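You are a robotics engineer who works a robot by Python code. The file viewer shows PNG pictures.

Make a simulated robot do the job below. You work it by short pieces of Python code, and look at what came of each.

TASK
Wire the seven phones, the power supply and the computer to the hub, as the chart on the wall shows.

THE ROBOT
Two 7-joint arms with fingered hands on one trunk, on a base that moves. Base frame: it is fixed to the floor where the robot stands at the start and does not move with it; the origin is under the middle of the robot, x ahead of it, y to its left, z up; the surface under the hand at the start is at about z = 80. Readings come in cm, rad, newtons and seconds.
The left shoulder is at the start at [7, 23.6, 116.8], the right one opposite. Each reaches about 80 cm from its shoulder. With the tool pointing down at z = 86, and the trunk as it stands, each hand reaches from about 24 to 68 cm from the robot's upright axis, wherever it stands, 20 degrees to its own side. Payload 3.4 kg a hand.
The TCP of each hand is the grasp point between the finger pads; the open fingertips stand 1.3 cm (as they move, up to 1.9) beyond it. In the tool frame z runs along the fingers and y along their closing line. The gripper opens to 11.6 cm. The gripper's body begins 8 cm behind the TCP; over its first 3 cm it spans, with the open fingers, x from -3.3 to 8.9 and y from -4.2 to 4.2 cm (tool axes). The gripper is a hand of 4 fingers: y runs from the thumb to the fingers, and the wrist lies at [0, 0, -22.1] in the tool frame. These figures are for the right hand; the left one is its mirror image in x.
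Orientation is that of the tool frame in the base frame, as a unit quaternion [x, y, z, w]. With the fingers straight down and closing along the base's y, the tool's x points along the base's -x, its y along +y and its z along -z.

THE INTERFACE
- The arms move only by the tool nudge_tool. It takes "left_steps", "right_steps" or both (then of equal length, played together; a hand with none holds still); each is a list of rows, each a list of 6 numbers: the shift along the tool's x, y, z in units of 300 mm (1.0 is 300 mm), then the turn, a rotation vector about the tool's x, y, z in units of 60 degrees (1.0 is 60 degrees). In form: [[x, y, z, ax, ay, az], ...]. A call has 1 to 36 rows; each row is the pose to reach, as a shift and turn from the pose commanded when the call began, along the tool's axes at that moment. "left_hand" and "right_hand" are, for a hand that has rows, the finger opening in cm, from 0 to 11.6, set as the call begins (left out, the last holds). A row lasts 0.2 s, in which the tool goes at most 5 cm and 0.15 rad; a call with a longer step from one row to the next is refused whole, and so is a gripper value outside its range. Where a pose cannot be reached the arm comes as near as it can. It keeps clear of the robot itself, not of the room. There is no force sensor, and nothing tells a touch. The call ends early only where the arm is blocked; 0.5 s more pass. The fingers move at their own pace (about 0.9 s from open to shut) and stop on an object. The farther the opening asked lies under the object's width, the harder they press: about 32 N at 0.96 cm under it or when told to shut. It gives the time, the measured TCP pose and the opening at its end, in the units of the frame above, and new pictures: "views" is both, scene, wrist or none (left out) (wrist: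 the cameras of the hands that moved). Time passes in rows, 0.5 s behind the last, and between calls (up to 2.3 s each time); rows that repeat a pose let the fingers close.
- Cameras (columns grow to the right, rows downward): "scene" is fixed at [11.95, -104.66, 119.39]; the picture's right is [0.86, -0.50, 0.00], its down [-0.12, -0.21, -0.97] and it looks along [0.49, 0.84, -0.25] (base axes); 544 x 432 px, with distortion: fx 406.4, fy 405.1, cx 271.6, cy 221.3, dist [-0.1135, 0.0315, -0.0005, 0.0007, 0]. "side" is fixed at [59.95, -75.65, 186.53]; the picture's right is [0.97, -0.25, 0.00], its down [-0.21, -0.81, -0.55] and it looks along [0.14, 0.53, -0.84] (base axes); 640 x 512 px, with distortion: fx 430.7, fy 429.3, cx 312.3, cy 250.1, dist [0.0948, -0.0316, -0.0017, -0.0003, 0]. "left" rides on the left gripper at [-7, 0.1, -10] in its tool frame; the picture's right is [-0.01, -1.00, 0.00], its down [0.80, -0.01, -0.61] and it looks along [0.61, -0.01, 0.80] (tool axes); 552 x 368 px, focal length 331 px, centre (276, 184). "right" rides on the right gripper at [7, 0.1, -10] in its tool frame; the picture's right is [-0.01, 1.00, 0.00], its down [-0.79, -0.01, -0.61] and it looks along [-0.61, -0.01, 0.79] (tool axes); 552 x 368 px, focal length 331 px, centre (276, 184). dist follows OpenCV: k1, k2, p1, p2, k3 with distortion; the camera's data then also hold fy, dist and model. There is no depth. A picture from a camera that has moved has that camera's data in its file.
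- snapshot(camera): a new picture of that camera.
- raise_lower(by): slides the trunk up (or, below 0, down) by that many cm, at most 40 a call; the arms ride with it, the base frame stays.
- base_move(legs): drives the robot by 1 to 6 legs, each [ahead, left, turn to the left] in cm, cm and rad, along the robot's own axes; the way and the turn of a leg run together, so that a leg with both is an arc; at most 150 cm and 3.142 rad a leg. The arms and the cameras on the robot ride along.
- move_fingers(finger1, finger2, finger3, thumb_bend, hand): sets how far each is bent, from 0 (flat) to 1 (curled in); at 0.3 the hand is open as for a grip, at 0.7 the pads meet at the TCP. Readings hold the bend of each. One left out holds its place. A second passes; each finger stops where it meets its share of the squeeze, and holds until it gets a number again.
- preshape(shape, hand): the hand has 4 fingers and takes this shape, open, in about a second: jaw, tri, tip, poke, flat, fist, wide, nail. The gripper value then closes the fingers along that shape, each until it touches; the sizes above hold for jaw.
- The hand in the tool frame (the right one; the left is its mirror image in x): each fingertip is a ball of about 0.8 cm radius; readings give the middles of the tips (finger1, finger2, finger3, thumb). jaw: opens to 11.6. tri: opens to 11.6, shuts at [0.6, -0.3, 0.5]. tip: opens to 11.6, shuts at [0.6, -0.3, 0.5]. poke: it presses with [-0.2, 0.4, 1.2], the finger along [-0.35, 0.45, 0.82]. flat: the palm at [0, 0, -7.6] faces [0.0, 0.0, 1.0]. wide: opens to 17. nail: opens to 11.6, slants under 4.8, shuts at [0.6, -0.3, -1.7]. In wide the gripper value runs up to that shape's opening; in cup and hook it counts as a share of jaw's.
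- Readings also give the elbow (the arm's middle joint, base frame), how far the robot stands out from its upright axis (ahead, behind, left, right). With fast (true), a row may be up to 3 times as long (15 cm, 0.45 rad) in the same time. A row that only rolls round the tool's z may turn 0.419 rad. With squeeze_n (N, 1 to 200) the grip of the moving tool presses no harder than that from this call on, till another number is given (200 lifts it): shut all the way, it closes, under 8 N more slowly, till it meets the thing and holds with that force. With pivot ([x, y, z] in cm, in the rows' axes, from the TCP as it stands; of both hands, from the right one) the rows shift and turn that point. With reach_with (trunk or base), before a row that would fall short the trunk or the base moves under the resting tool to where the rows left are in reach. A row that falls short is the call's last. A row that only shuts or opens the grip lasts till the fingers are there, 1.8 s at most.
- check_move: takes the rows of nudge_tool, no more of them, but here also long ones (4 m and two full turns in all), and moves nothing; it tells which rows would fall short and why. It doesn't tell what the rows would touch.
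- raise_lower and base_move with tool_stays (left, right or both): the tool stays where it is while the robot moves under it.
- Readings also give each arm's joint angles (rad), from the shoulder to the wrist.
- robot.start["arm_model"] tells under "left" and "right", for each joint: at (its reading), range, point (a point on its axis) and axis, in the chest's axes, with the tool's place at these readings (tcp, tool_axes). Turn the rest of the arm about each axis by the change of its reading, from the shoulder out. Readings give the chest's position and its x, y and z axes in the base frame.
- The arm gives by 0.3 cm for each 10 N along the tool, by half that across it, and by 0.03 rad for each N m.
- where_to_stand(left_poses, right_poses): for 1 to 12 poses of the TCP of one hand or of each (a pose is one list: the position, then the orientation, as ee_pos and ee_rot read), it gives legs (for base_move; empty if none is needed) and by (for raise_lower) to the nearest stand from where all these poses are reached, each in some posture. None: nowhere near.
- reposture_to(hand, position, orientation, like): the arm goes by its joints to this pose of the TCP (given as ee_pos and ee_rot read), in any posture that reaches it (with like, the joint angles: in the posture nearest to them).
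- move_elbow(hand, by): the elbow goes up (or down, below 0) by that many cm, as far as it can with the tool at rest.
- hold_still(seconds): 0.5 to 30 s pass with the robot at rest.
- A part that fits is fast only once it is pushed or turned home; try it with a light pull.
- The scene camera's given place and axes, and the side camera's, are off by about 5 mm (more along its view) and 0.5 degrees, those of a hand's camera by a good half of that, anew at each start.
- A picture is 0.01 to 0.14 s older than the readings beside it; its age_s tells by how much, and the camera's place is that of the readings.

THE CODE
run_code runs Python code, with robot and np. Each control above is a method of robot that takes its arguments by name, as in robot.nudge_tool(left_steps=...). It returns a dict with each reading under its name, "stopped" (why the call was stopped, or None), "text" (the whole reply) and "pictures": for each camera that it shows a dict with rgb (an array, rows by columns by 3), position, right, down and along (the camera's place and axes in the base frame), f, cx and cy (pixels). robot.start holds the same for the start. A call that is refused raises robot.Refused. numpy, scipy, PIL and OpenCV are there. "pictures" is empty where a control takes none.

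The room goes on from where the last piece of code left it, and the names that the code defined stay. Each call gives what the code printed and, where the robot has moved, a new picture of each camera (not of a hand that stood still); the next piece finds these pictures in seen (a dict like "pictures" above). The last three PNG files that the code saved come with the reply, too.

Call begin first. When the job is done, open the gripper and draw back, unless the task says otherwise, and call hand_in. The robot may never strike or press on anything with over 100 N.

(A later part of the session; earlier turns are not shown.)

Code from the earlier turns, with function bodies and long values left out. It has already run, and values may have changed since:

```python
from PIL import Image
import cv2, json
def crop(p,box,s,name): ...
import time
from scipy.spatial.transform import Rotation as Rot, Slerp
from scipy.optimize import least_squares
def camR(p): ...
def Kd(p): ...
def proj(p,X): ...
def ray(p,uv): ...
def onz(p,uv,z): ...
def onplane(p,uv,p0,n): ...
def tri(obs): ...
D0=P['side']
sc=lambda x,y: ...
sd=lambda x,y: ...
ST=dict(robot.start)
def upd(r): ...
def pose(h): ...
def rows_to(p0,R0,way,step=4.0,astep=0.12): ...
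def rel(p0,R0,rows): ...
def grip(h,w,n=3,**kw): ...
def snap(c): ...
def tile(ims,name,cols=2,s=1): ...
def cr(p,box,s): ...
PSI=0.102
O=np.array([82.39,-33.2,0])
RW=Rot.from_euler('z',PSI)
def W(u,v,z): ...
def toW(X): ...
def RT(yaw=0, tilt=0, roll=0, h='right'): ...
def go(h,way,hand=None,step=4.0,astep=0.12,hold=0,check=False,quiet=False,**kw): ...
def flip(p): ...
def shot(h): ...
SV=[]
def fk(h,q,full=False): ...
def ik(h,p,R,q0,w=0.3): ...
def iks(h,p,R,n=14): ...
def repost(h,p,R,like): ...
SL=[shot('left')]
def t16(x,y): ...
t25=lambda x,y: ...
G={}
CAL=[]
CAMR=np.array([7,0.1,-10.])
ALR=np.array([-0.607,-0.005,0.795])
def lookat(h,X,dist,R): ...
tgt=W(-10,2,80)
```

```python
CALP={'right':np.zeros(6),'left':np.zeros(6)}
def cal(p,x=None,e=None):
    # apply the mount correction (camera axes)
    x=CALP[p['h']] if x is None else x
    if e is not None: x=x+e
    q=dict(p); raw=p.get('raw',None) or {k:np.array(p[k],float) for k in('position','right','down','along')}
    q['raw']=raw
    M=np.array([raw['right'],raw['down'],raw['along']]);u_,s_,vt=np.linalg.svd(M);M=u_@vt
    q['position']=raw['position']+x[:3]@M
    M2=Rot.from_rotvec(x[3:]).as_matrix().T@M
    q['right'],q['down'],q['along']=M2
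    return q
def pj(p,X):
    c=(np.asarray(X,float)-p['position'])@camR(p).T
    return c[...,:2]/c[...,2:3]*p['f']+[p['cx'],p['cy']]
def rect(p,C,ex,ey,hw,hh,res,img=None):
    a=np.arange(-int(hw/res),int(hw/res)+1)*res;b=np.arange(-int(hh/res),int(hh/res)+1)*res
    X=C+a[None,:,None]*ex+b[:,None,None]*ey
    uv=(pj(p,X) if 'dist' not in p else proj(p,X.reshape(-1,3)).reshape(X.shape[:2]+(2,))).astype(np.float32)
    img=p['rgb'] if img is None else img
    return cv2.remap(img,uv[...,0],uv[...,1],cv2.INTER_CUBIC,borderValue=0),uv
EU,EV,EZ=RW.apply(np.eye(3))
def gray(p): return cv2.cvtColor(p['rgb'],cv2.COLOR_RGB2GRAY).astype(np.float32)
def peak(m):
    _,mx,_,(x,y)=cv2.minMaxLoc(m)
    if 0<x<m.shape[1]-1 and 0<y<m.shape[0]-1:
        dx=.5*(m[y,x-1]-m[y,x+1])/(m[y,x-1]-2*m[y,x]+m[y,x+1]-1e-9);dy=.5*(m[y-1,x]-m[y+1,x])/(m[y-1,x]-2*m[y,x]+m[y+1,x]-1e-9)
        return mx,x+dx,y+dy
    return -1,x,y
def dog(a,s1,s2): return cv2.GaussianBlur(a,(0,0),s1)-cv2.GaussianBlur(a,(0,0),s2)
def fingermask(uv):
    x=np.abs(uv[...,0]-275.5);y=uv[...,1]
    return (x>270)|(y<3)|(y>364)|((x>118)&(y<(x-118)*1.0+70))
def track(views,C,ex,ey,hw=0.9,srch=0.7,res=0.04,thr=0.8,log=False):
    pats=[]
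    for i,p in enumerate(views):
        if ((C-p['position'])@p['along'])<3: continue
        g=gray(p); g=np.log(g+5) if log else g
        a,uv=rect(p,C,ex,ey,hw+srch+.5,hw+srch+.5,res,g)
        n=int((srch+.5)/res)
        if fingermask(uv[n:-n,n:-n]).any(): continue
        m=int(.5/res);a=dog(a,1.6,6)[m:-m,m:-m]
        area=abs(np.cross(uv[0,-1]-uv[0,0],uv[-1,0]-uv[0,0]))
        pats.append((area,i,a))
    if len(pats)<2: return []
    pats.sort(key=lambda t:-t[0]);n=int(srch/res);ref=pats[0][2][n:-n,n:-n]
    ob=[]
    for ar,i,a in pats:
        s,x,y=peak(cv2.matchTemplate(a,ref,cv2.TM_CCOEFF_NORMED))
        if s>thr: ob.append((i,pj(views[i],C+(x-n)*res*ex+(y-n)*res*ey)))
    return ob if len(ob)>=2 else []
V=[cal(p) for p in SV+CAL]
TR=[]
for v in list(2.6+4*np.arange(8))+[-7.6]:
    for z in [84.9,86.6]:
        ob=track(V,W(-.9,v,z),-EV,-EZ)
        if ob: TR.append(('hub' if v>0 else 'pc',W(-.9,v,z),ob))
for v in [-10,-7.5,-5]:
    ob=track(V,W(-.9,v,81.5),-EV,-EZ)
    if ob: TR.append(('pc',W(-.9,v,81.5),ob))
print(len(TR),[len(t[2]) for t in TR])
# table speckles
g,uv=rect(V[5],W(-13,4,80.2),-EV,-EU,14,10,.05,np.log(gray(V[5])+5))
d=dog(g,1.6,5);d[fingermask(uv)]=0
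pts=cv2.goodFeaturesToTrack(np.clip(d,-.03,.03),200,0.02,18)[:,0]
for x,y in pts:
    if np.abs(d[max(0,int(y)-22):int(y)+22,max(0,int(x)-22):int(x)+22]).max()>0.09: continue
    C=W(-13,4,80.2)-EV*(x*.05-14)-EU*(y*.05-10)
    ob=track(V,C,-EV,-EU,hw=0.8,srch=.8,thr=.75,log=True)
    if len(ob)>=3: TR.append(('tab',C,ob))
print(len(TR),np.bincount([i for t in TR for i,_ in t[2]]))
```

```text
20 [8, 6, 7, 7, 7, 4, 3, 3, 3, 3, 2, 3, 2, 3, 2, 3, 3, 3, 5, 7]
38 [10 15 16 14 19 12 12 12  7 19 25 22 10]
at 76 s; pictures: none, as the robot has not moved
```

```python
def bundle(views,TR,sp=0.05,sa=0.001,spx=0.3,planes=True):
    nv=len(views);nt=len(TR)
    X0=np.array([toW(t[1]) for t in TR])
    def unpack(x): return {'right':x[:6],'left':x[6:12]},x[12:12+6*nv].reshape(nv,6),x[12+6*nv:12+6*nv+3*nt].reshape(nt,3),x[-5:]
    def f(x):
        c,e,X,g=unpack(x);vs=[cal(p,c[p['h']],e[i]) for i,p in enumerate(views)]
        Xb=O+RW.apply(X);r=[]
        for t,xb in zip(TR,Xb):
            for i,uv in t[2]: r.append((pj(vs[i],xb)-uv)/spx)
        r=np.concatenate(r); r=np.sign(r)*np.sqrt(2*(np.sqrt(1+r**2)-1))
        pl=[]
        for t,xw in zip(TR,X):
            if t[0]=='tab': pl.append((xw[2]-g[0])/.01)
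            if t[0]=='hub': pl.append((xw[0]-g[1]-g[2]*xw[1])/.01)
            if t[0]=='pc': pl.append((xw[0]-g[3]-g[4]*xw[1])/.01)
        return np.r_[r,pl,(e/([sp]*3+[sa]*3)).ravel(),x[:12]/([.3]*3+[.006]*3+[.3]*3+[.006]*3),g[4]/.02,g[3]/10]
    x0=np.r_[CALP['right'],CALP['left'],np.zeros(6*nv),X0.ravel(),80.2,-.9,0,-.9,0]
    s=least_squares(f,x0,x_scale='jac',max_nfev=30)
    c,e,X,g=unpack(s.x)
    cov=np.linalg.pinv(s.jac.T@s.jac);sd=np.sqrt(np.diag(cov))
    no=2*sum(len(t[2]) for t in TR)
    print('rms px',np.sqrt(np.mean(s.fun[:no]**2))*spx);print(c,'sd',sd[:12]);print('planes',g,sd[-5:])
    return c,e,X,g
t0=time.time()
c,e,X,g=bundle(SV+CAL,TR)
print(e*[1,1,1,1000,1000,1000]);print(X[:20]);print(time.time()-t0)
for p in (SV+CAL)[:6]:
    print(p['tR'].inv().apply(p['position']-p['tp']),p['tR'].inv().apply(p['along']),p['age_s'])
```

```text
rms px 0.315658848514045
{'right': array([ 0.   , -0.053,  0.134, -0.005, -0.006, -0.002]), 'left': array([-0.,  0.,  0., -0., -0., -0.])} sd [0.044 0.048 0.047 0.001 0.001 0.001 0.3   0.3   0.3   0.006 0.006 0.006]
planes [80.019 -0.708 -0.008 -0.687 -0.008] [0.062 0.048 0.003 0.085 0.01 ]
[[-0.008 -0.017  0.002  0.087  0.156  0.386]
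 [ 0.02   0.04   0.022 -0.277  0.449 -0.535]
 [ 0.036 -0.037  0.04   0.391  0.552  0.927]
 [-0.017  0.034  0.002 -0.263 -0.289 -0.324]
 [ 0.004 -0.013  0.023  0.533 -0.221 -0.292]
 [-0.085 -0.107  0.025  1.055 -0.496 -0.424]
 [-0.052  0.016 -0.041 -0.16  -0.415  0.107]
 [ 0.034 -0.031 -0.114 -0.394  0.694 -0.623]
 [-0.04  -0.006  0.094  0.083 -0.176  0.561]
 [ 0.026 -0.005  0.013 -0.108  0.378  0.26 ]
 [ 0.029  0.032 -0.088 -0.192 -0.095 -0.663]
 [ 0.032  0.009 -0.012  0.091 -0.064  0.903]
 [ 0.02   0.082  0.038 -0.996 -0.642 -0.334]]
[[-0.732  2.689 84.668]
 [-0.728  2.686 86.377]
 [-0.763  6.703 84.682]
 [-0.762  6.705 86.368]
 [-0.798 10.709 84.692]
 [-0.794 10.697 86.447]
 [-0.83  14.688 84.75 ]
 [-0.828 14.696 86.45 ]
 [-0.863 18.683 84.746]
 [-0.861 18.651 86.594]
 [-0.895 22.633 84.898]
 [-0.894 22.626 86.594]
 [-0.927 26.606 84.91 ]
 [-0.927 26.598 86.61 ]
 [-0.962 30.73  86.473]
 [-0.628 -7.5   84.726]
 [-0.627 -7.497 86.448]
 [-0.609 -9.923 81.273]
 [-0.628 -7.492 81.285]
 [-0.648 -4.964 81.208]]
31.10469388961792
[ 6.939  0.134 -9.935] [-0.606 -0.005  0.796] 0.025
[ 7.108  0.04  -9.872] [-0.605 -0.004  0.796] 0.039
[ 7.079  0.146 -9.973] [-0.607 -0.006  0.795] 0.037
[  6.827   0.061 -10.061] [-0.607 -0.007  0.795] 0.035
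[  6.822  -0.05  -10.019] [-0.605 -0.007  0.796] 0.052
[  7.128  -0.045 -10.001] [-0.607 -0.004  0.794] 0.05
at 76 s; pictures: none, as the robot has not moved
```

```python
def show(h='right'):
    p=shot(h);return p
T=[]
for k in range(3):
    r=upd(robot.hold_still(seconds=0.5));p=shot('right')
    print(toW(p['tp']),toW(p['position']),p['tR'].inv().apply(p['position']-p['tp']));T.append(p)
for d in [[0,.05,0],[0,.05,0],[0,.05,0],[0,-.15,0],[0,0,.05],[0,0,.05],[0,0,.05],[0,0,-.15],[0,3,0],[0,-3,0]]:
    Rr=pose('right')[1]
    r=upd(robot.nudge_tool(right_steps=[list(Rr.inv().apply(RW.apply(d))/30)+[0,0,0]]*2,views='wrist'))
    p=shot('right');T.append(p)
    print(d,toW(p['tp']),toW(r['pictures']['right']['position']),toW(p['position']),p['tR'].inv().apply(p['position']-p['tp']))
ref=cal(T[0])
a0,_=rect(ref,W(-.75,6.7,85.5),-EV,-EZ,3,1.5,.02,gray(ref))
for p in T:
    q=cal(p);a,_=rect(q,W(-.75,6.7,85.5),-EV,-EZ,3.5,2,.02,gray(q))
    s,x,y=peak(cv2.matchTemplate(a,a0,cv2.TM_CCOEFF_NORMED));print(round(s,3),round((x-25)*.02,3),round((y-25)*.02,3))
```

```text
[-6.57   4.563 84.27 ] [-17.097   4.735  90.47 ] [  6.967   0.159 -10.036]
[-6.57   4.563 84.27 ] [-17.097   4.735  90.47 ] [  6.966   0.176 -10.036]
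[-6.56   4.562 84.27 ] [-17.097   4.735  90.47 ] [  6.975   0.177 -10.041]
[0, 0.05, 0] [-6.659  4.672 84.18 ] [-17.05    4.902  90.29 ] [-17.05    4.902  90.29 ] [ 6.881  0.216 -9.897]
[0, 0.05, 0] [-6.644  4.721 84.2  ] [-17.034   4.95   90.31 ] [-17.034   4.95   90.31 ] [ 6.881  0.216 -9.897]
[0, 0.05, 0] [-6.63   4.951 84.17 ] [-17.147   5.133  90.27 ] [-17.147   5.133  90.27 ] [ 6.976  0.116 -9.957]
[0, -0.15, 0] [-6.602  4.938 84.28 ] [-17.195   4.957  90.49 ] [-17.195   4.957  90.49 ] [  7.023  -0.013 -10.073]
[0, 0, 0.05] [-6.595  4.907 84.3  ] [-17.177   4.935  90.51 ] [-17.177   4.935  90.51 ] [  7.014  -0.02  -10.068]
[0, 0, 0.05] [-6.58   4.956 84.33 ] [-17.163   4.973  90.54 ] [-17.163   4.973  90.54 ] [  7.014  -0.03  -10.068]
[0, 0, 0.05] [-6.756  4.903 84.5  ] [-17.078   5.015  90.55 ] [-17.078   5.015  90.55 ] [ 6.844  0.081 -9.814]
[0, 0, -0.15] [-6.673  4.925 84.29 ] [-17.159   5.013  90.34 ] [-17.159   5.013  90.34 ] [ 6.993  0.041 -9.882]
[0, 3, 0] [-6.691  8.093 84.07 ] [-17.145   8.098  90.26 ] [-17.145   8.098  90.26 ] [ 6.905 -0.043 -9.996]
[0, -3, 0] [-6.496  4.987 84.   ] [-16.876   5.225  90.3  ] [-16.876   5.225  90.3  ] [  6.792   0.225 -10.065]
1.0 0.0 -0.0
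0.998 0.0 0.004
0.998 0.001 0.005
0.993 -0.008 0.117
0.998 0.002 0.12
0.994 -0.089 0.215
0.996 0.057 -0.01
0.995 0.045 -0.001
0.997 0.045 -0.006
0.993 -0.05 0.124
0.995 0.036 0.194
0.993 0.08 0.101
0.992 -0.092 0.067
at 84 s; pictures: scene, right, side
```

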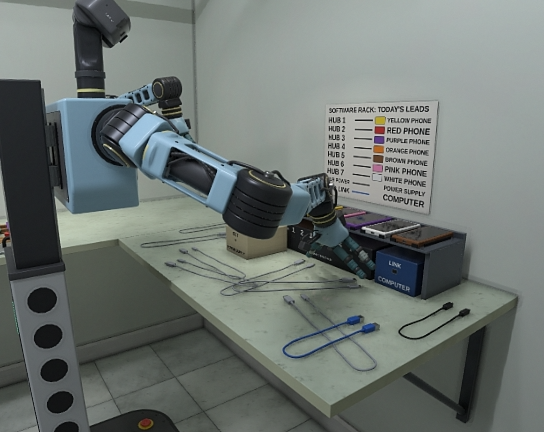

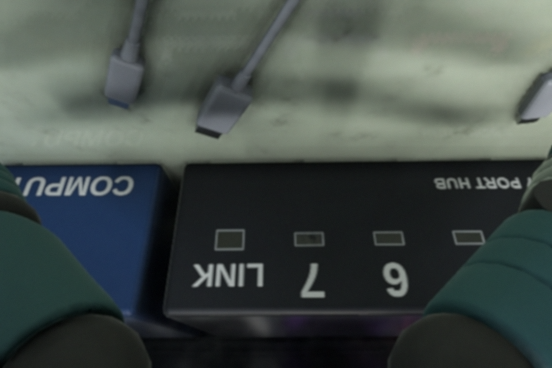

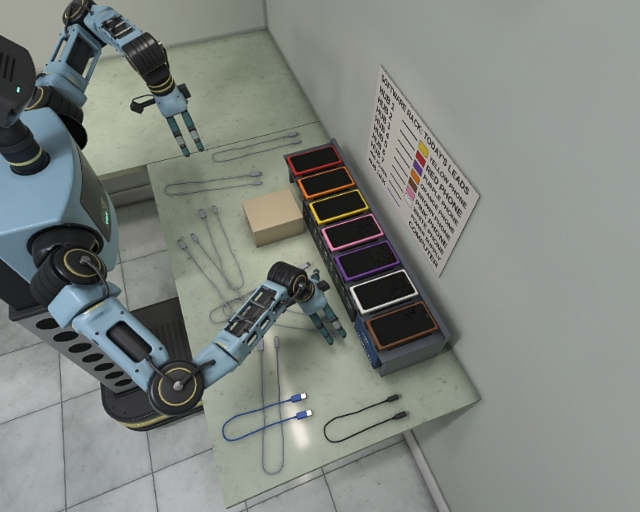

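```python
CALP['right']=c['right'].copy()
from PIL import ImageDraw
def topview(p,u0,v0,hu,hv,res,z=80.4,grid=5,yaw=0):
    a,uv=rect(p,W(u0,v0,z),-EV,-EU,hv,hu,res)
    im=Image.fromarray(a);d=ImageDraw.Draw(im);cy,cx=(np.array(a.shape[:2])-1)/2
    if grid:
        for u in np.arange(np.ceil((u0-hu)/grid)*grid,u0+hu,grid):
            y=cy-(u-u0)/res;d.text((2,y-5),'%g'%u,fill=(255,0,0))
            for v in np.arange(np.ceil((v0-hv)/grid)*grid,v0+hv,grid):
                x=cx-(v-v0)/res;d.line([x-2,y,x+2,y],fill=(255,0,0));d.line([x,y-2,x,y+2],fill=(255,0,0))
        for v in np.arange(np.ceil((v0-hv)/grid)*grid,v0+hv,grid):
            x=cx-(v-v0)/res;d.text((x-5,2),'%g'%v,fill=(255,0,0))
    return np.array(im)
tile([topview(D0,-14,20,33,55,.065)],'a.png',1)
tile([topview(cal(CAL[i]),-6,1,4,5,.02,z=80.8,grid=1) for i in (1,2,3,4)],'b.png',2,1.5)
```

```text
at 84 s; pictures: a.png, b.png
```

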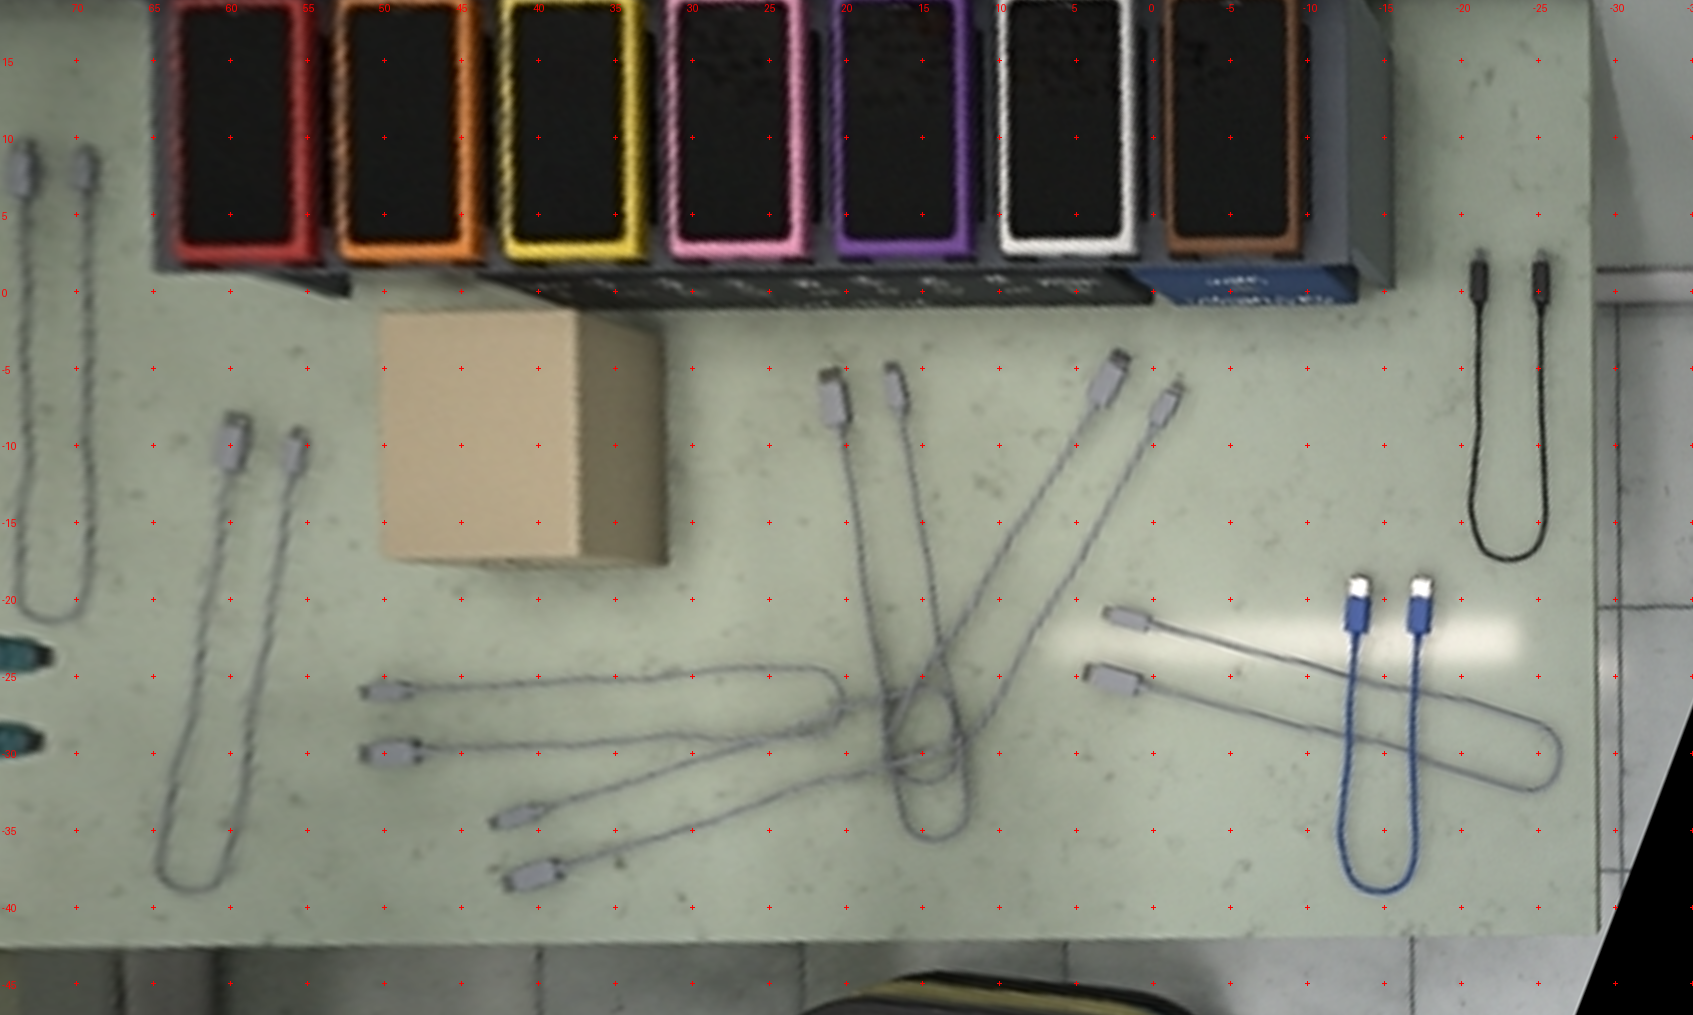

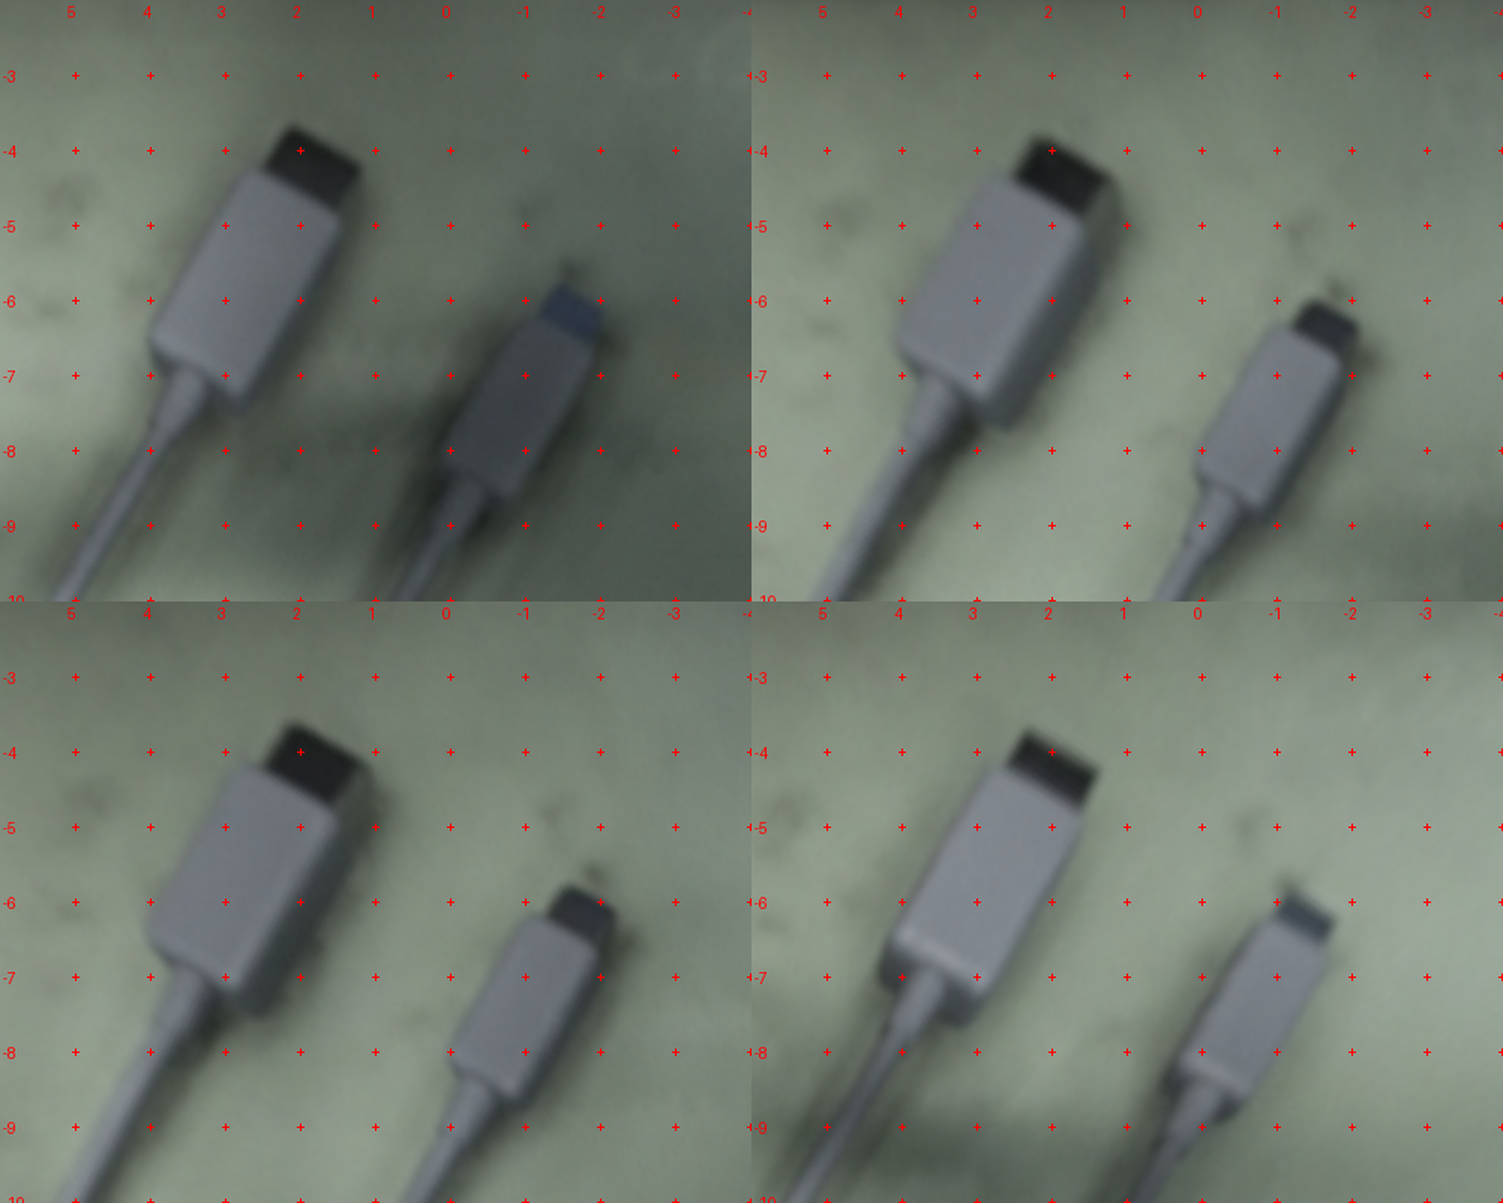

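```python
go('right',[(W(-14,5,92),RT(0,15)),(W(-20,15,102),RT(70,15))],hold=1)
upd(robot.preshape(shape='tip',hand='right'));grip('right',2.0)
p,R=pose('right');F=p+R.apply([-1.9,0,0.5])
RL=RT(-85,45,h='left');pl=lookat('left',F,20,RL);print(toW(F),toW(pl))
go('left',(pl,RL),check=True)
go('left',(pl,RL),hold=2)
a=shot('left')
upd(robot.preshape(shape='nail',hand='right'));grip('right',2.0,5)
b=shot('left');b2=shot('right')
tile([cr(a,(156,64,396,264),3.5),cr(b,(156,64,396,264),3.5),cr(b2,(156,84,396,284),3.5)],'a.png',2)
print(ST['left_joint angles'],ST['right_joint angles'],ST['right_fingertips'])
```

```text
off target right [-0.2  -0.3   0.24] 0.008 ["right joints allow a turn about the tool's z of: [4.712, -1.047]"]
[-19.569  16.542 102.213] [-20.25   24.318 102.75 ]
every row is in reach
left fingertips at the last pose, as now bent (base frame): [[49.9, -10.5, 102.3], [50.4, -13.1, 105.0], [69.0, -9.6, 104.9], [68.5, -7.0, 102.2]]
[1.564, 0.501, -1.517, 1.936, 1.625, -0.834, -1.634] [1.059, 1.119, -0.768, 2.159, 1.632, -1.71, -1.82] [[1.93, 1.73, -1.7], [-1.9, 1.79, -1.7], [-1.93, -1.77, -1.63], [1.93, -1.8, -1.87]]
at 99 s; pictures: scene, right, left, side, a.png
```

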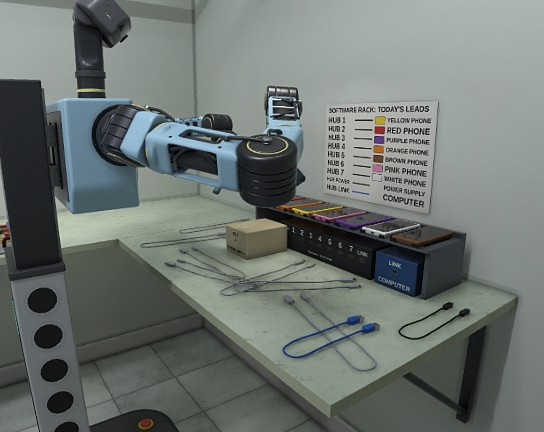

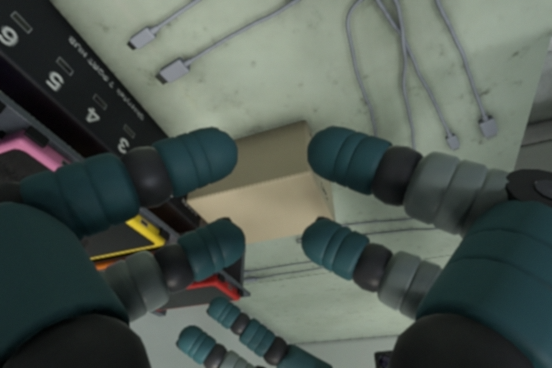

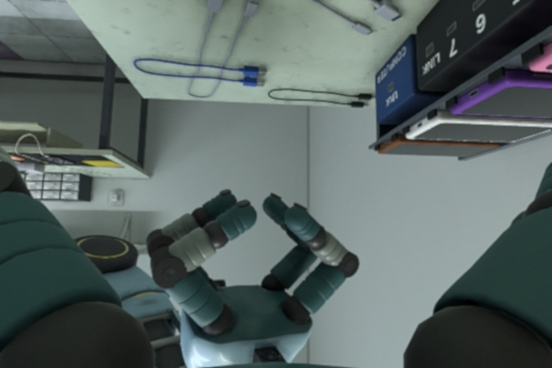

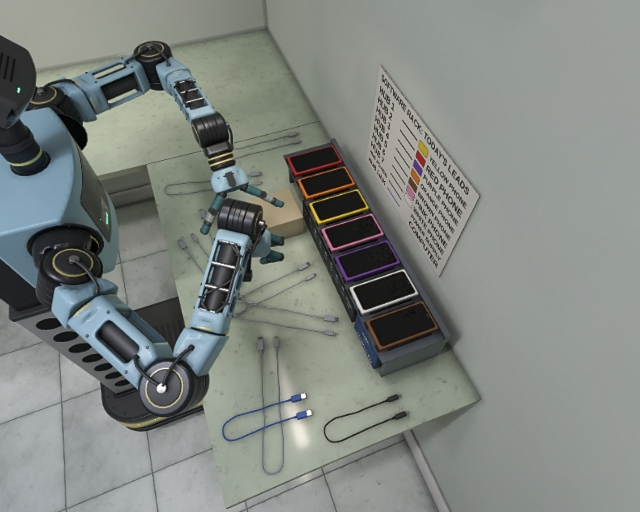

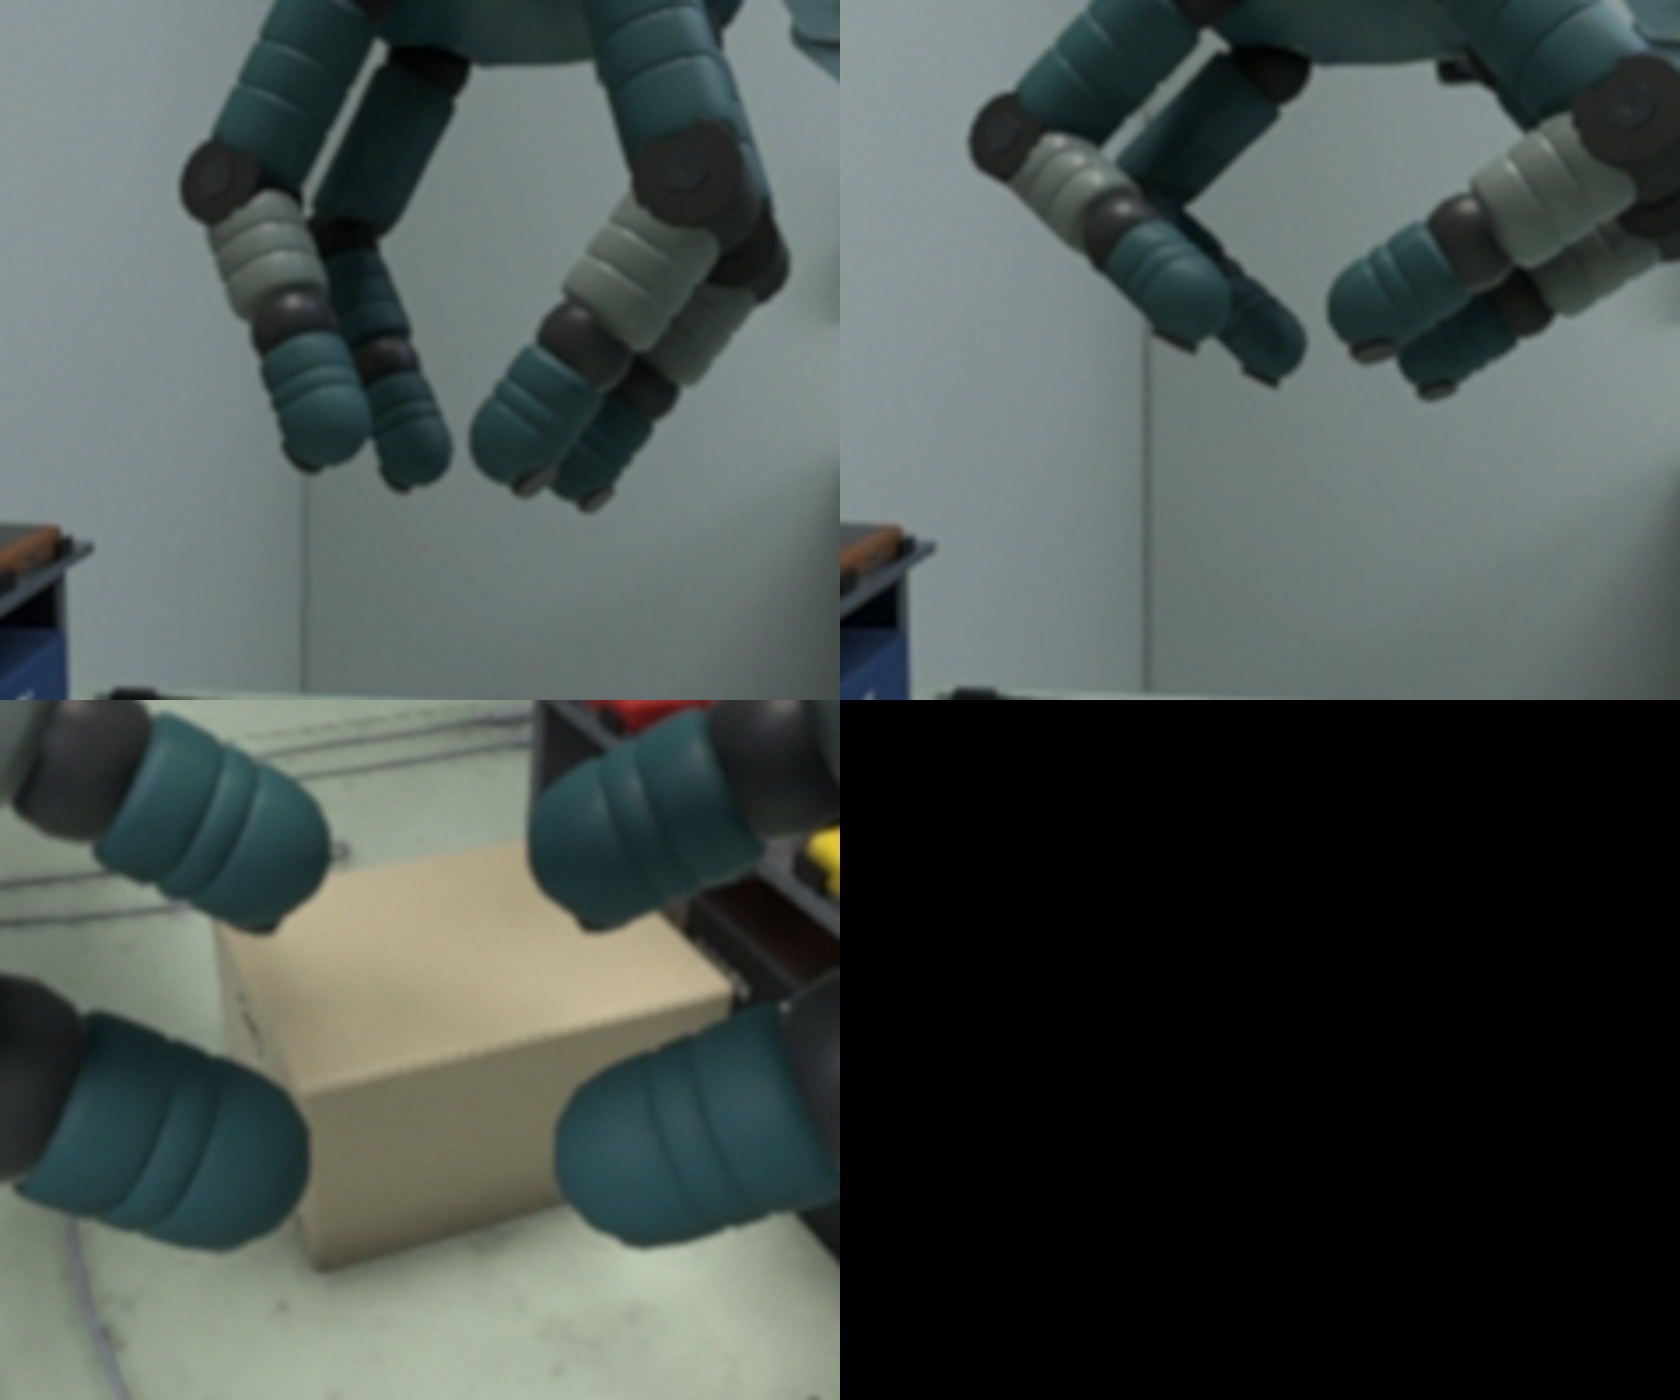

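```python
from scipy.ndimage import map_coordinates
from scipy.optimize import minimize
# body half L,W,H ; metal length, half W,H
PL={'A':[1.35,.7,.4,.8,.55,.225],'C':[1.15,.5,.3,.6,.38,.125],'B':[1.2,.75,.55,1.2,.6,.45],'P':[1.3,.5,.5,.7,.27,.27]}
def boxc(x0,x1,w,h): return np.array([[x,y,z] for x in(x0,x1) for y in(-w,w) for z in(-h,h)])
BE=[(0,1),(2,3),(4,5),(6,7),(0,2),(1,3),(4,6),(5,7),(0,4),(1,5),(2,6),(3,7)]
def plugboxes(d): return [boxc(-d[0],d[0],d[1],d[2]),boxc(d[0],d[0]+d[3],d[4],d[5])]
def hitbox(o,X,lo,hi):
    dv=X-o
    with np.errstate(divide='ignore',invalid='ignore'):
        t1=(lo-o)/dv;t2=(hi-o)/dv
    tn=np.nanmax(np.minimum(t1,t2),-1);tf=np.nanmin(np.maximum(t1,t2),-1)
    return (tn<tf)&(tn<1)
def edgepts(p,c,R,d,ds=.1):
    o=R.inv().apply(p['position']-c);bs=plugboxes(d);P_=[];T_=[];I_=[]
    for bi,b in enumerate(bs):
        for k,(i,j) in enumerate(BE):
            if bi==1 and i<4 and j<4: continue
            L=np.linalg.norm(b[j]-b[i]);n=max(2,int(L/ds))
            s=np.linspace(.08/L,1-.08/L,n)[:,None];P_.append(b[i]+s*(b[j]-b[i]));T_.append(np.tile((b[j]-b[i])/L,(n,1)));I_+= [bi*12+k]*n
    P_=np.concatenate(P_);T_=np.concatenate(T_);vis=np.ones(len(P_),bool)
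    for b in bs: vis&=~hitbox(o,P_,b.min(0)+.01,b.max(0)-.01)
    return P_[vis],T_[vis],np.array(I_)[vis]
def overlay(p,items,ctr,half=60,s=6,marks=(),gain=1.0):
    uv=pj(p,ctr);x0,y0=int(uv[0]-half),int(uv[1]-half)
    a=cr(p,(x0,y0,x0+2*half,y0+2*half),s)
    if gain!=1: a=(255*(a/255.)**(1/gain)).astype(np.uint8)
    im=Image.fromarray(a);dr=ImageDraw.Draw(im)
    f=lambda X:(pj(p,X)-[x0,y0]+.5)*s-.5
    for c_,R,d in items:
        P_,_,_=edgepts(p,c_,R,d)
        for x,y in f(c_+R.apply(P_)): dr.ellipse([x-1,y-1,x+1,y+1],fill=(255,0,0))
    for X in marks:
        x,y=f(np.array(X));dr.line([x-5,y,x+5,y],fill=(255,255,0));dr.line([x,y-5,x,y+5],fill=(255,255,0))
    return np.array(im)
def feats(p):
    a=p['rgb'].astype(np.float32)+6;L=np.log(a)
    return np.dstack([L.mean(2),6*(L[...,2]-L[...,1]),4*(L[...,0]-L[...,1])])
def grads(p,sg):
    key='_g%g'%sg
    if key not in p:
        F=feats(p);F[...,0]=cv2.GaussianBlur(F[...,0],(0,0),sg)
        for k in(1,2):F[...,k]=cv2.GaussianBlur(F[...,k],(0,0),np.hypot(sg,.7))
        p[key]=np.dstack([np.gradient(F,axis=1),np.gradient(F,axis=0)])
    return p[key]
def samp(G,uv):
    return cv2.remap(G[...,:3].copy(),uv[None,:,0].astype(np.float32),uv[None,:,1].astype(np.float32),cv2.INTER_LINEAR)[0]
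def bil(G,uv):
    x=np.clip(uv[:,0],0,G.shape[1]-1.001);y=np.clip(uv[:,1],0,G.shape[0]-1.001);i=y.astype(int);j=x.astype(int);a=(y-i)[:,None];b=(x-j)[:,None]
    return G[i,j]*(1-a)*(1-b)+G[i+1,j]*a*(1-b)+G[i,j+1]*(1-a)*b+G[i+1,j+1]*a*b
def escore(p,c_,R,P_,T_,sg):
    X=c_+R.apply(P_);uv=pj(p,X);t=pj(p,X+.01*R.apply(T_))-uv;t/=np.linalg.norm(t,axis=1)[:,None]+1e-9
    g=bil(grads(p,sg),uv);gn=g[:,:3]*(-t[:,1:2])+g[:,3:]*t[:,0:1]
    m=np.linalg.norm(gn,axis=1)*sg
    return np.mean(np.sqrt(m+.01))
def tpose(u,v,hd,k): return W(u,v,80.02+PL[k][2]),Rot.from_euler('z',PSI+np.radians(hd))
def fit_table(p,k,u,v,hd,rng_=.5,arng=8):
    best=[]
    c0,Rr=tpose(u,v,hd,k);P_,T_,_=edgepts(p,c0,Rr,PL[k])
    f=lambda x,sg:-escore(p,*tpose(x[0],x[1],x[2]*20,k),P_,T_,sg)
    for du in np.arange(-rng_,rng_+.01,.125):
        for dv in np.arange(-rng_,rng_+.01,.125):
            for dh in np.arange(-arng,arng+.1,4): x=[u+du,v+dv,(hd+dh)/20];best.append((f(x,1.5),x))
    x=min(best)[1];P_,T_,_=edgepts(p,*tpose(x[0],x[1],x[2]*20,k),PL[k])
    s=minimize(f,x,args=(.8,),method='Nelder-Mead',options=dict(initial_simplex=np.r_[[x],x+.06*np.eye(3)],xatol=.003,fatol=1e-5))
    return s.x*[1,1,20],-s.fun
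ims=[]
for k,g0 in (('A',(-5.7,2.75,-29)),('C',(-7.5,-.8,-28))):
  for i in (1,2,3,4):
    p=cal(CAL[i]);x,s=fit_table(p,k,*g0,.25,4);print(k,x,s)
    c_,R=tpose(*x,k);ims.append(overlay(p,[(c_,R,PL[k])],c_,40,6))
tile(ims,'a.png',4)
```

```text
A [ -5.685   2.73  -28.92 ] 0.36912908500864994
A [ -5.769   2.862 -29.892] 0.36920354776916076
A [ -5.616   2.802 -29.279] 0.3683228374814192
A [ -5.684   2.832 -29.783] 0.3906869852514406
C [ -7.261  -0.977 -29.654] 0.37043626682852604
C [ -7.34   -0.814 -28.854] 0.36979656219616003
C [ -7.192  -0.904 -29.554] 0.36226599337811377
C [ -7.243  -0.837 -30.554] 0.37883083940512274
at 99 s; pictures: a.png
```

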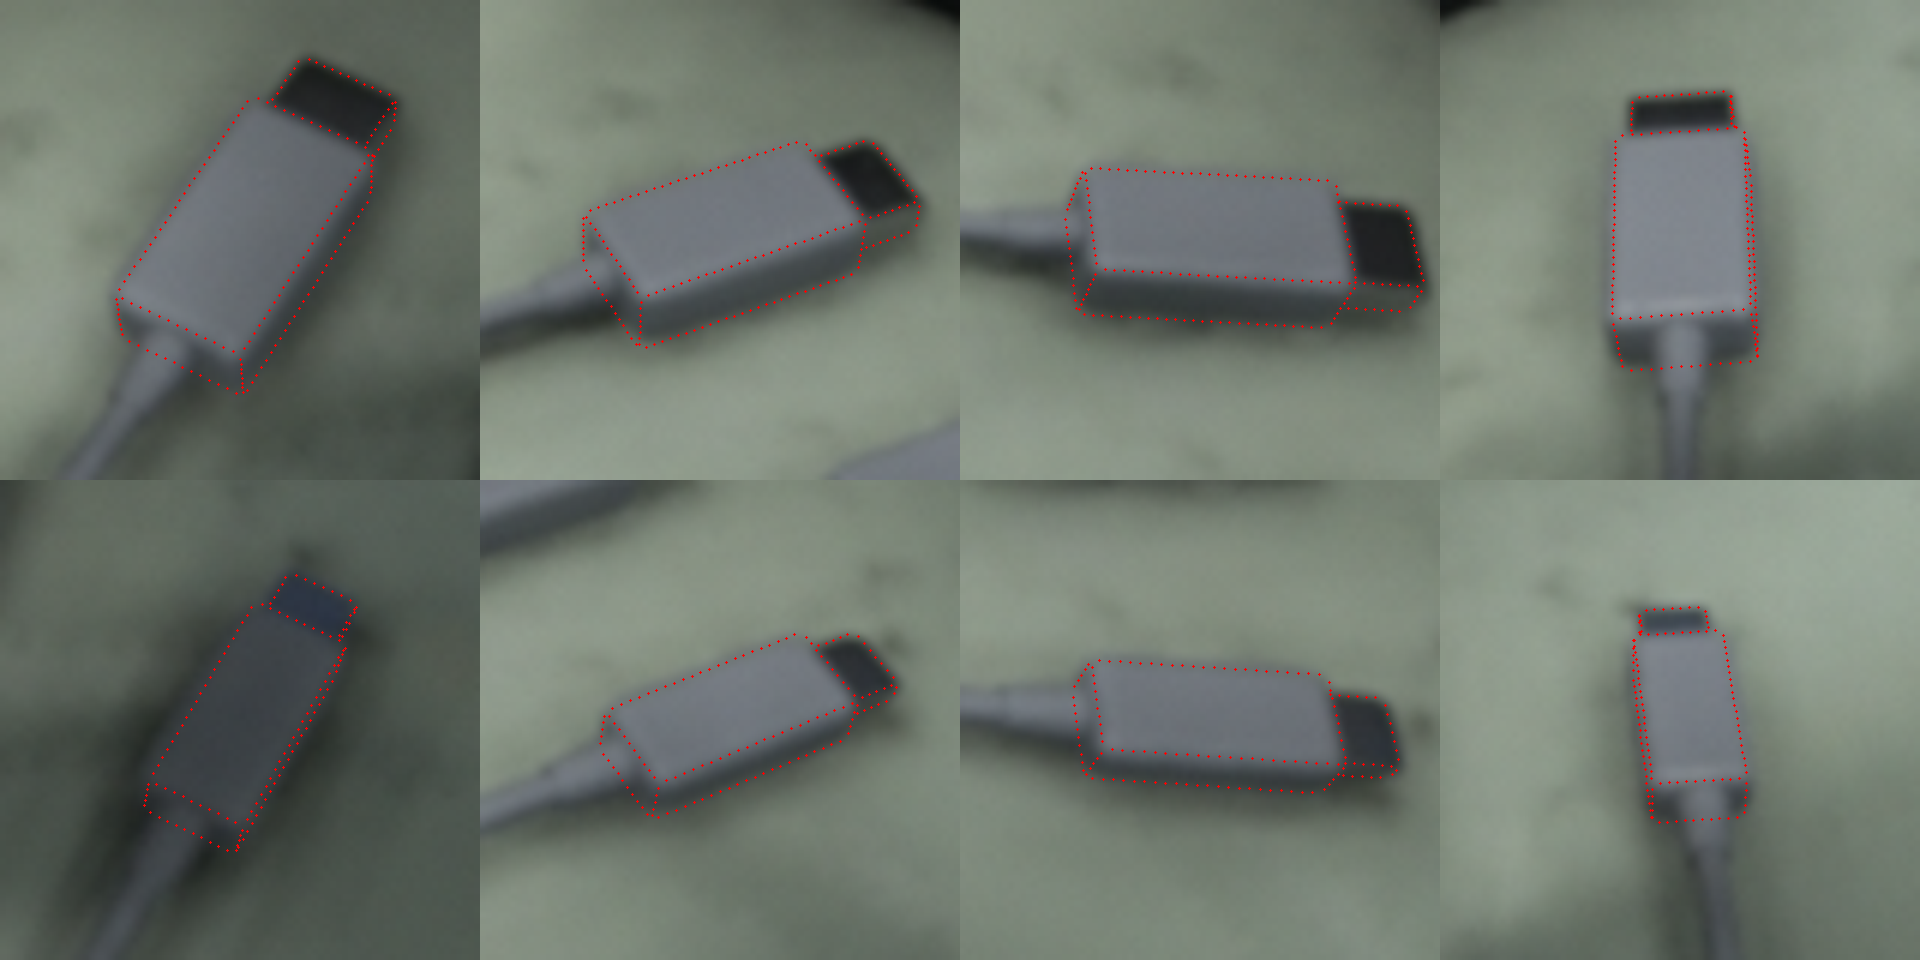

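```python
allR=SV+CAL+T[3:]
CN={'right':np.mean([p['tR'].inv().apply(p['position']-p['tp']) for p in allR],0),'left':np.mean([p['tR'].inv().apply(p['position']-p['tp']) for p in SL],0)}
print(CN)
CN={'right':np.array([7,.08,-10]),'left':np.array([-7,.08,-10])}
def shot(h):
    q=flip(snap(h)); q['tp0'],q['tR']=pose(h); q['h']=h
    q['tp']=np.array(q['position'])-q['tR'].apply(CN[h]); q['tips']=np.array(ST[h+'_fingertips'])
    return cal(q)
FP={'right':np.array([-1.9,0,.48]),'left':np.array([1.9,0,.48])}
def fing(h,front=None,rear=None):
    a={}
    if front is not None:a.update(finger2=front,finger3=front)
    if rear is not None:a.update(finger1=rear,thumb_bend=rear)
    return upd(robot.move_fingers(hand=h,**a))
def at(h,X,R): return (np.array(X)-R.apply(FP[h]),R)
def mv(h,dW=(0,0,0),dR=None,step=1.0,hold=1,pivot=None,**kw):
    # relative move of the commanded pose; dW in rack axes, dR a base-frame rotation about pivot (tool frame point)
    p,R=pose(h);d=RW.apply(dW);R2=R if dR is None else dR*R
    pv=FP[h] if pivot is None else np.array(pivot)
    p2=p+d+R.apply(pv)-R2.apply(pv)
    rows=rows_to(p,R,[(p2,R2)],step,.1);rows+=[rows[-1]]*hold
    return upd(robot.nudge_tool(**{h+'_steps':rel(p,R,rows)},**kw))
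def front(h):
    p,R=pose(h);return toW(p+R.apply(FP[h]))
PARK={'left':(W(-26,55,108),RT(0,10,h='left')),'right':(W(-26,-8,108),RT(0,10))}
go('left',[(W(-22,40,106),RT(-60,30,h='left')),PARK['left']])
upd(robot.preshape(shape='jaw',hand='right'))
fing('right',0.6,0.0)
TILT=15
go('right',[at('right',W(-14,5,92),RT(-10,TILT)),at('right',W(-6.7,3.3,84),RT(-29.5,TILT))],hold=2)
p=shot('right');x,s=fit_table(p,'A',-5.7,2.8,-29.5,.4,4);print(x,s,front('right'),ST['right_fingertips'])
c_,R=tpose(*x,'A');tile([overlay(p,[(c_,R,PL['A'])],c_,90,4)],'a.png',1)
```

```text
{'right': array([ 6.944,  0.078, -9.971]), 'left': array([-7.071,  0.068, -9.974])}
off target left [-0.01  0.45 -0.04] 0.004 ["left joints allow a turn about the tool's z of: [2.618, -3.316]"]
[ -5.702   2.756 -29.851] 0.3590825584642918 [-6.541  3.56  83.955] [[1.85, 9.24, -1.08], [-1.95, 2.21, 0.51], [-1.86, -2.28, 0.57], [1.98, -9.22, -1.1]]
at 109 s; pictures: scene, right, left, side, a.png
```

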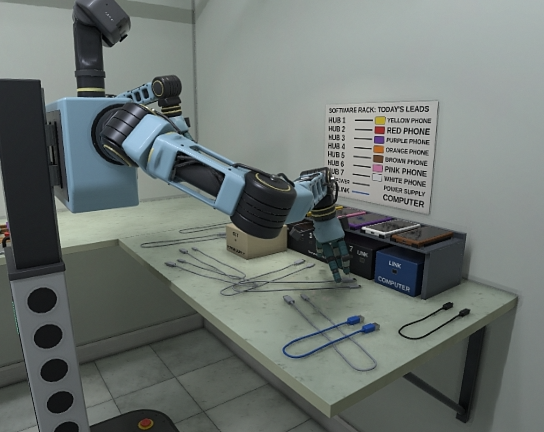

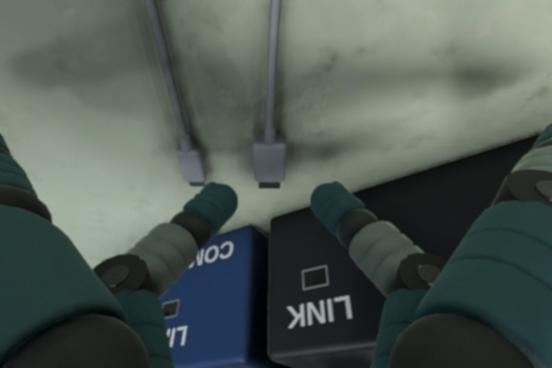

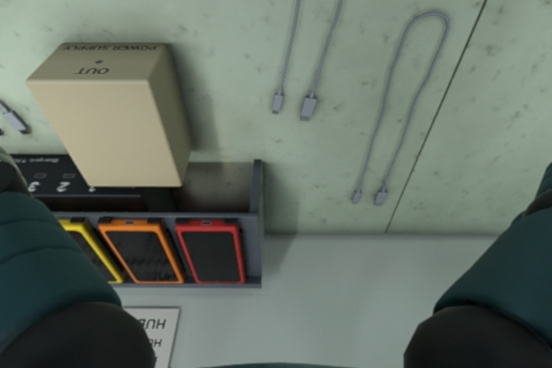

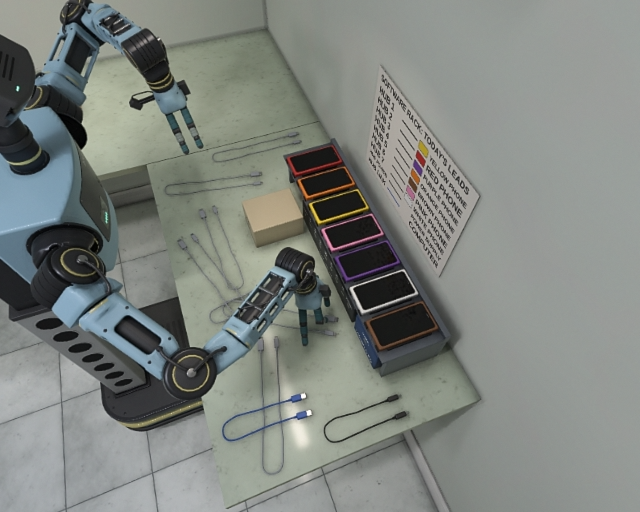

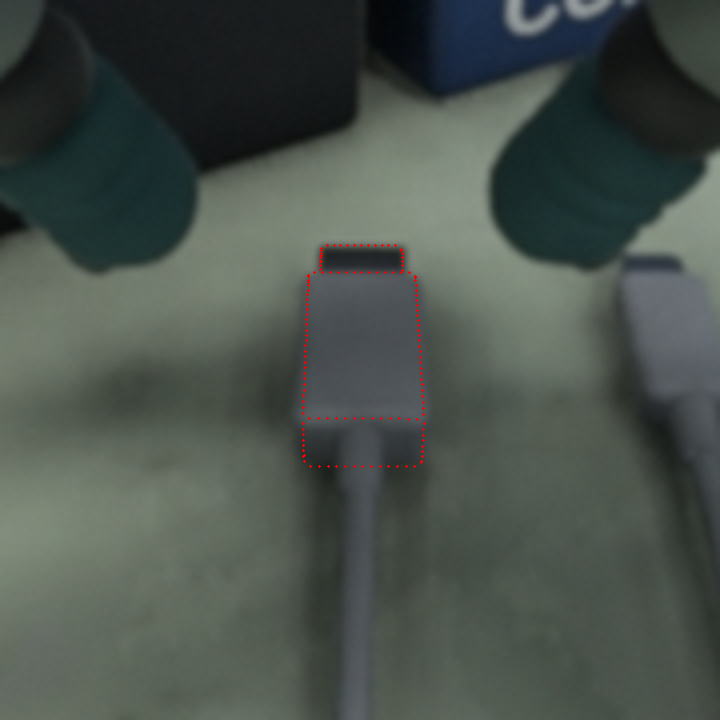

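```python
def frontc(p): return toW(p['tp']+p['tR'].apply(FP[p['h']]))
def yaw_of(h):
    R=pose(h)[1];y=RW.inv().apply(R.apply([0,1,0]))*(1 if h=='right' else -1);return np.degrees(np.arctan2(-y[0],y[1]))
def descend(h,k,x,back=0.0,zf=80.78,tilt=None):
    tilt=TILT if tilt is None else tilt
    for z in (81.7,zf):
        p=shot(h);x,s=fit_table(p,k,*x,.25,4)
        a=np.radians(x[2]);t=np.array([x[0]-back*np.cos(a),x[1]-back*np.sin(a),z])
        d=t-frontc(p);dR=RT(x[2],tilt,h=h)*p['tR'].inv()
        print('plug',x,round(s,3),'move',d,round(np.degrees(dR.magnitude()),2))
        mv(h,d,dR,step=1.0,hold=2)
    return x
x=descend('right','A',x)
p1=shot('right');print(frontc(p1),front('right'),ST['right_fingertips'])
fing('right',0.75);p2=shot('right');print(frontc(p2),front('right'),ST['right_fingertips'],ST['right_bend'])
mv('right',(0,0,4),step=.8);p3=shot('right');print(frontc(p3),ST['right_fingertips'])
c_,R=tpose(*x,'A')
tile([overlay(p,[(c_,R,PL['A'])],c_,70,4) for p in (p1,p2)]+[overlay(p3,[(c_+[0,0,4],R,PL['A'])],c_+[0,0,4],70,4)],'a.png',3)
```

```text
plug [ -5.704   2.756 -29.857] 0.355 move [ 0.852 -0.783 -2.119] 1.01
plug [ -5.686   2.679 -29.685] 0.343 move [ 0.028 -0.109 -0.978] 0.4
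[-5.602  2.678 80.844] [-5.71   2.682 80.971] [[1.85, 9.24, -1.08], [-1.89, 2.05, 0.33], [-1.89, -2.22, 0.22], [1.98, -9.22, -1.1]]
[-5.617  2.729 80.938] [-5.716  2.656 81.002] [[1.85, 9.24, -1.08], [-1.9, 0.89, 0.23], [-1.86, -1.61, 0.37], [1.98, -9.22, -1.1]] [0.0, 0.7, 0.64, 0.0]
[-5.588  2.631 84.738] [[1.85, 9.24, -1.08], [-1.94, 0.89, 0.45], [-1.86, -1.0, 0.21], [1.98, -9.22, -1.1]]
at 114 s; pictures: scene, right, side, a.png
```

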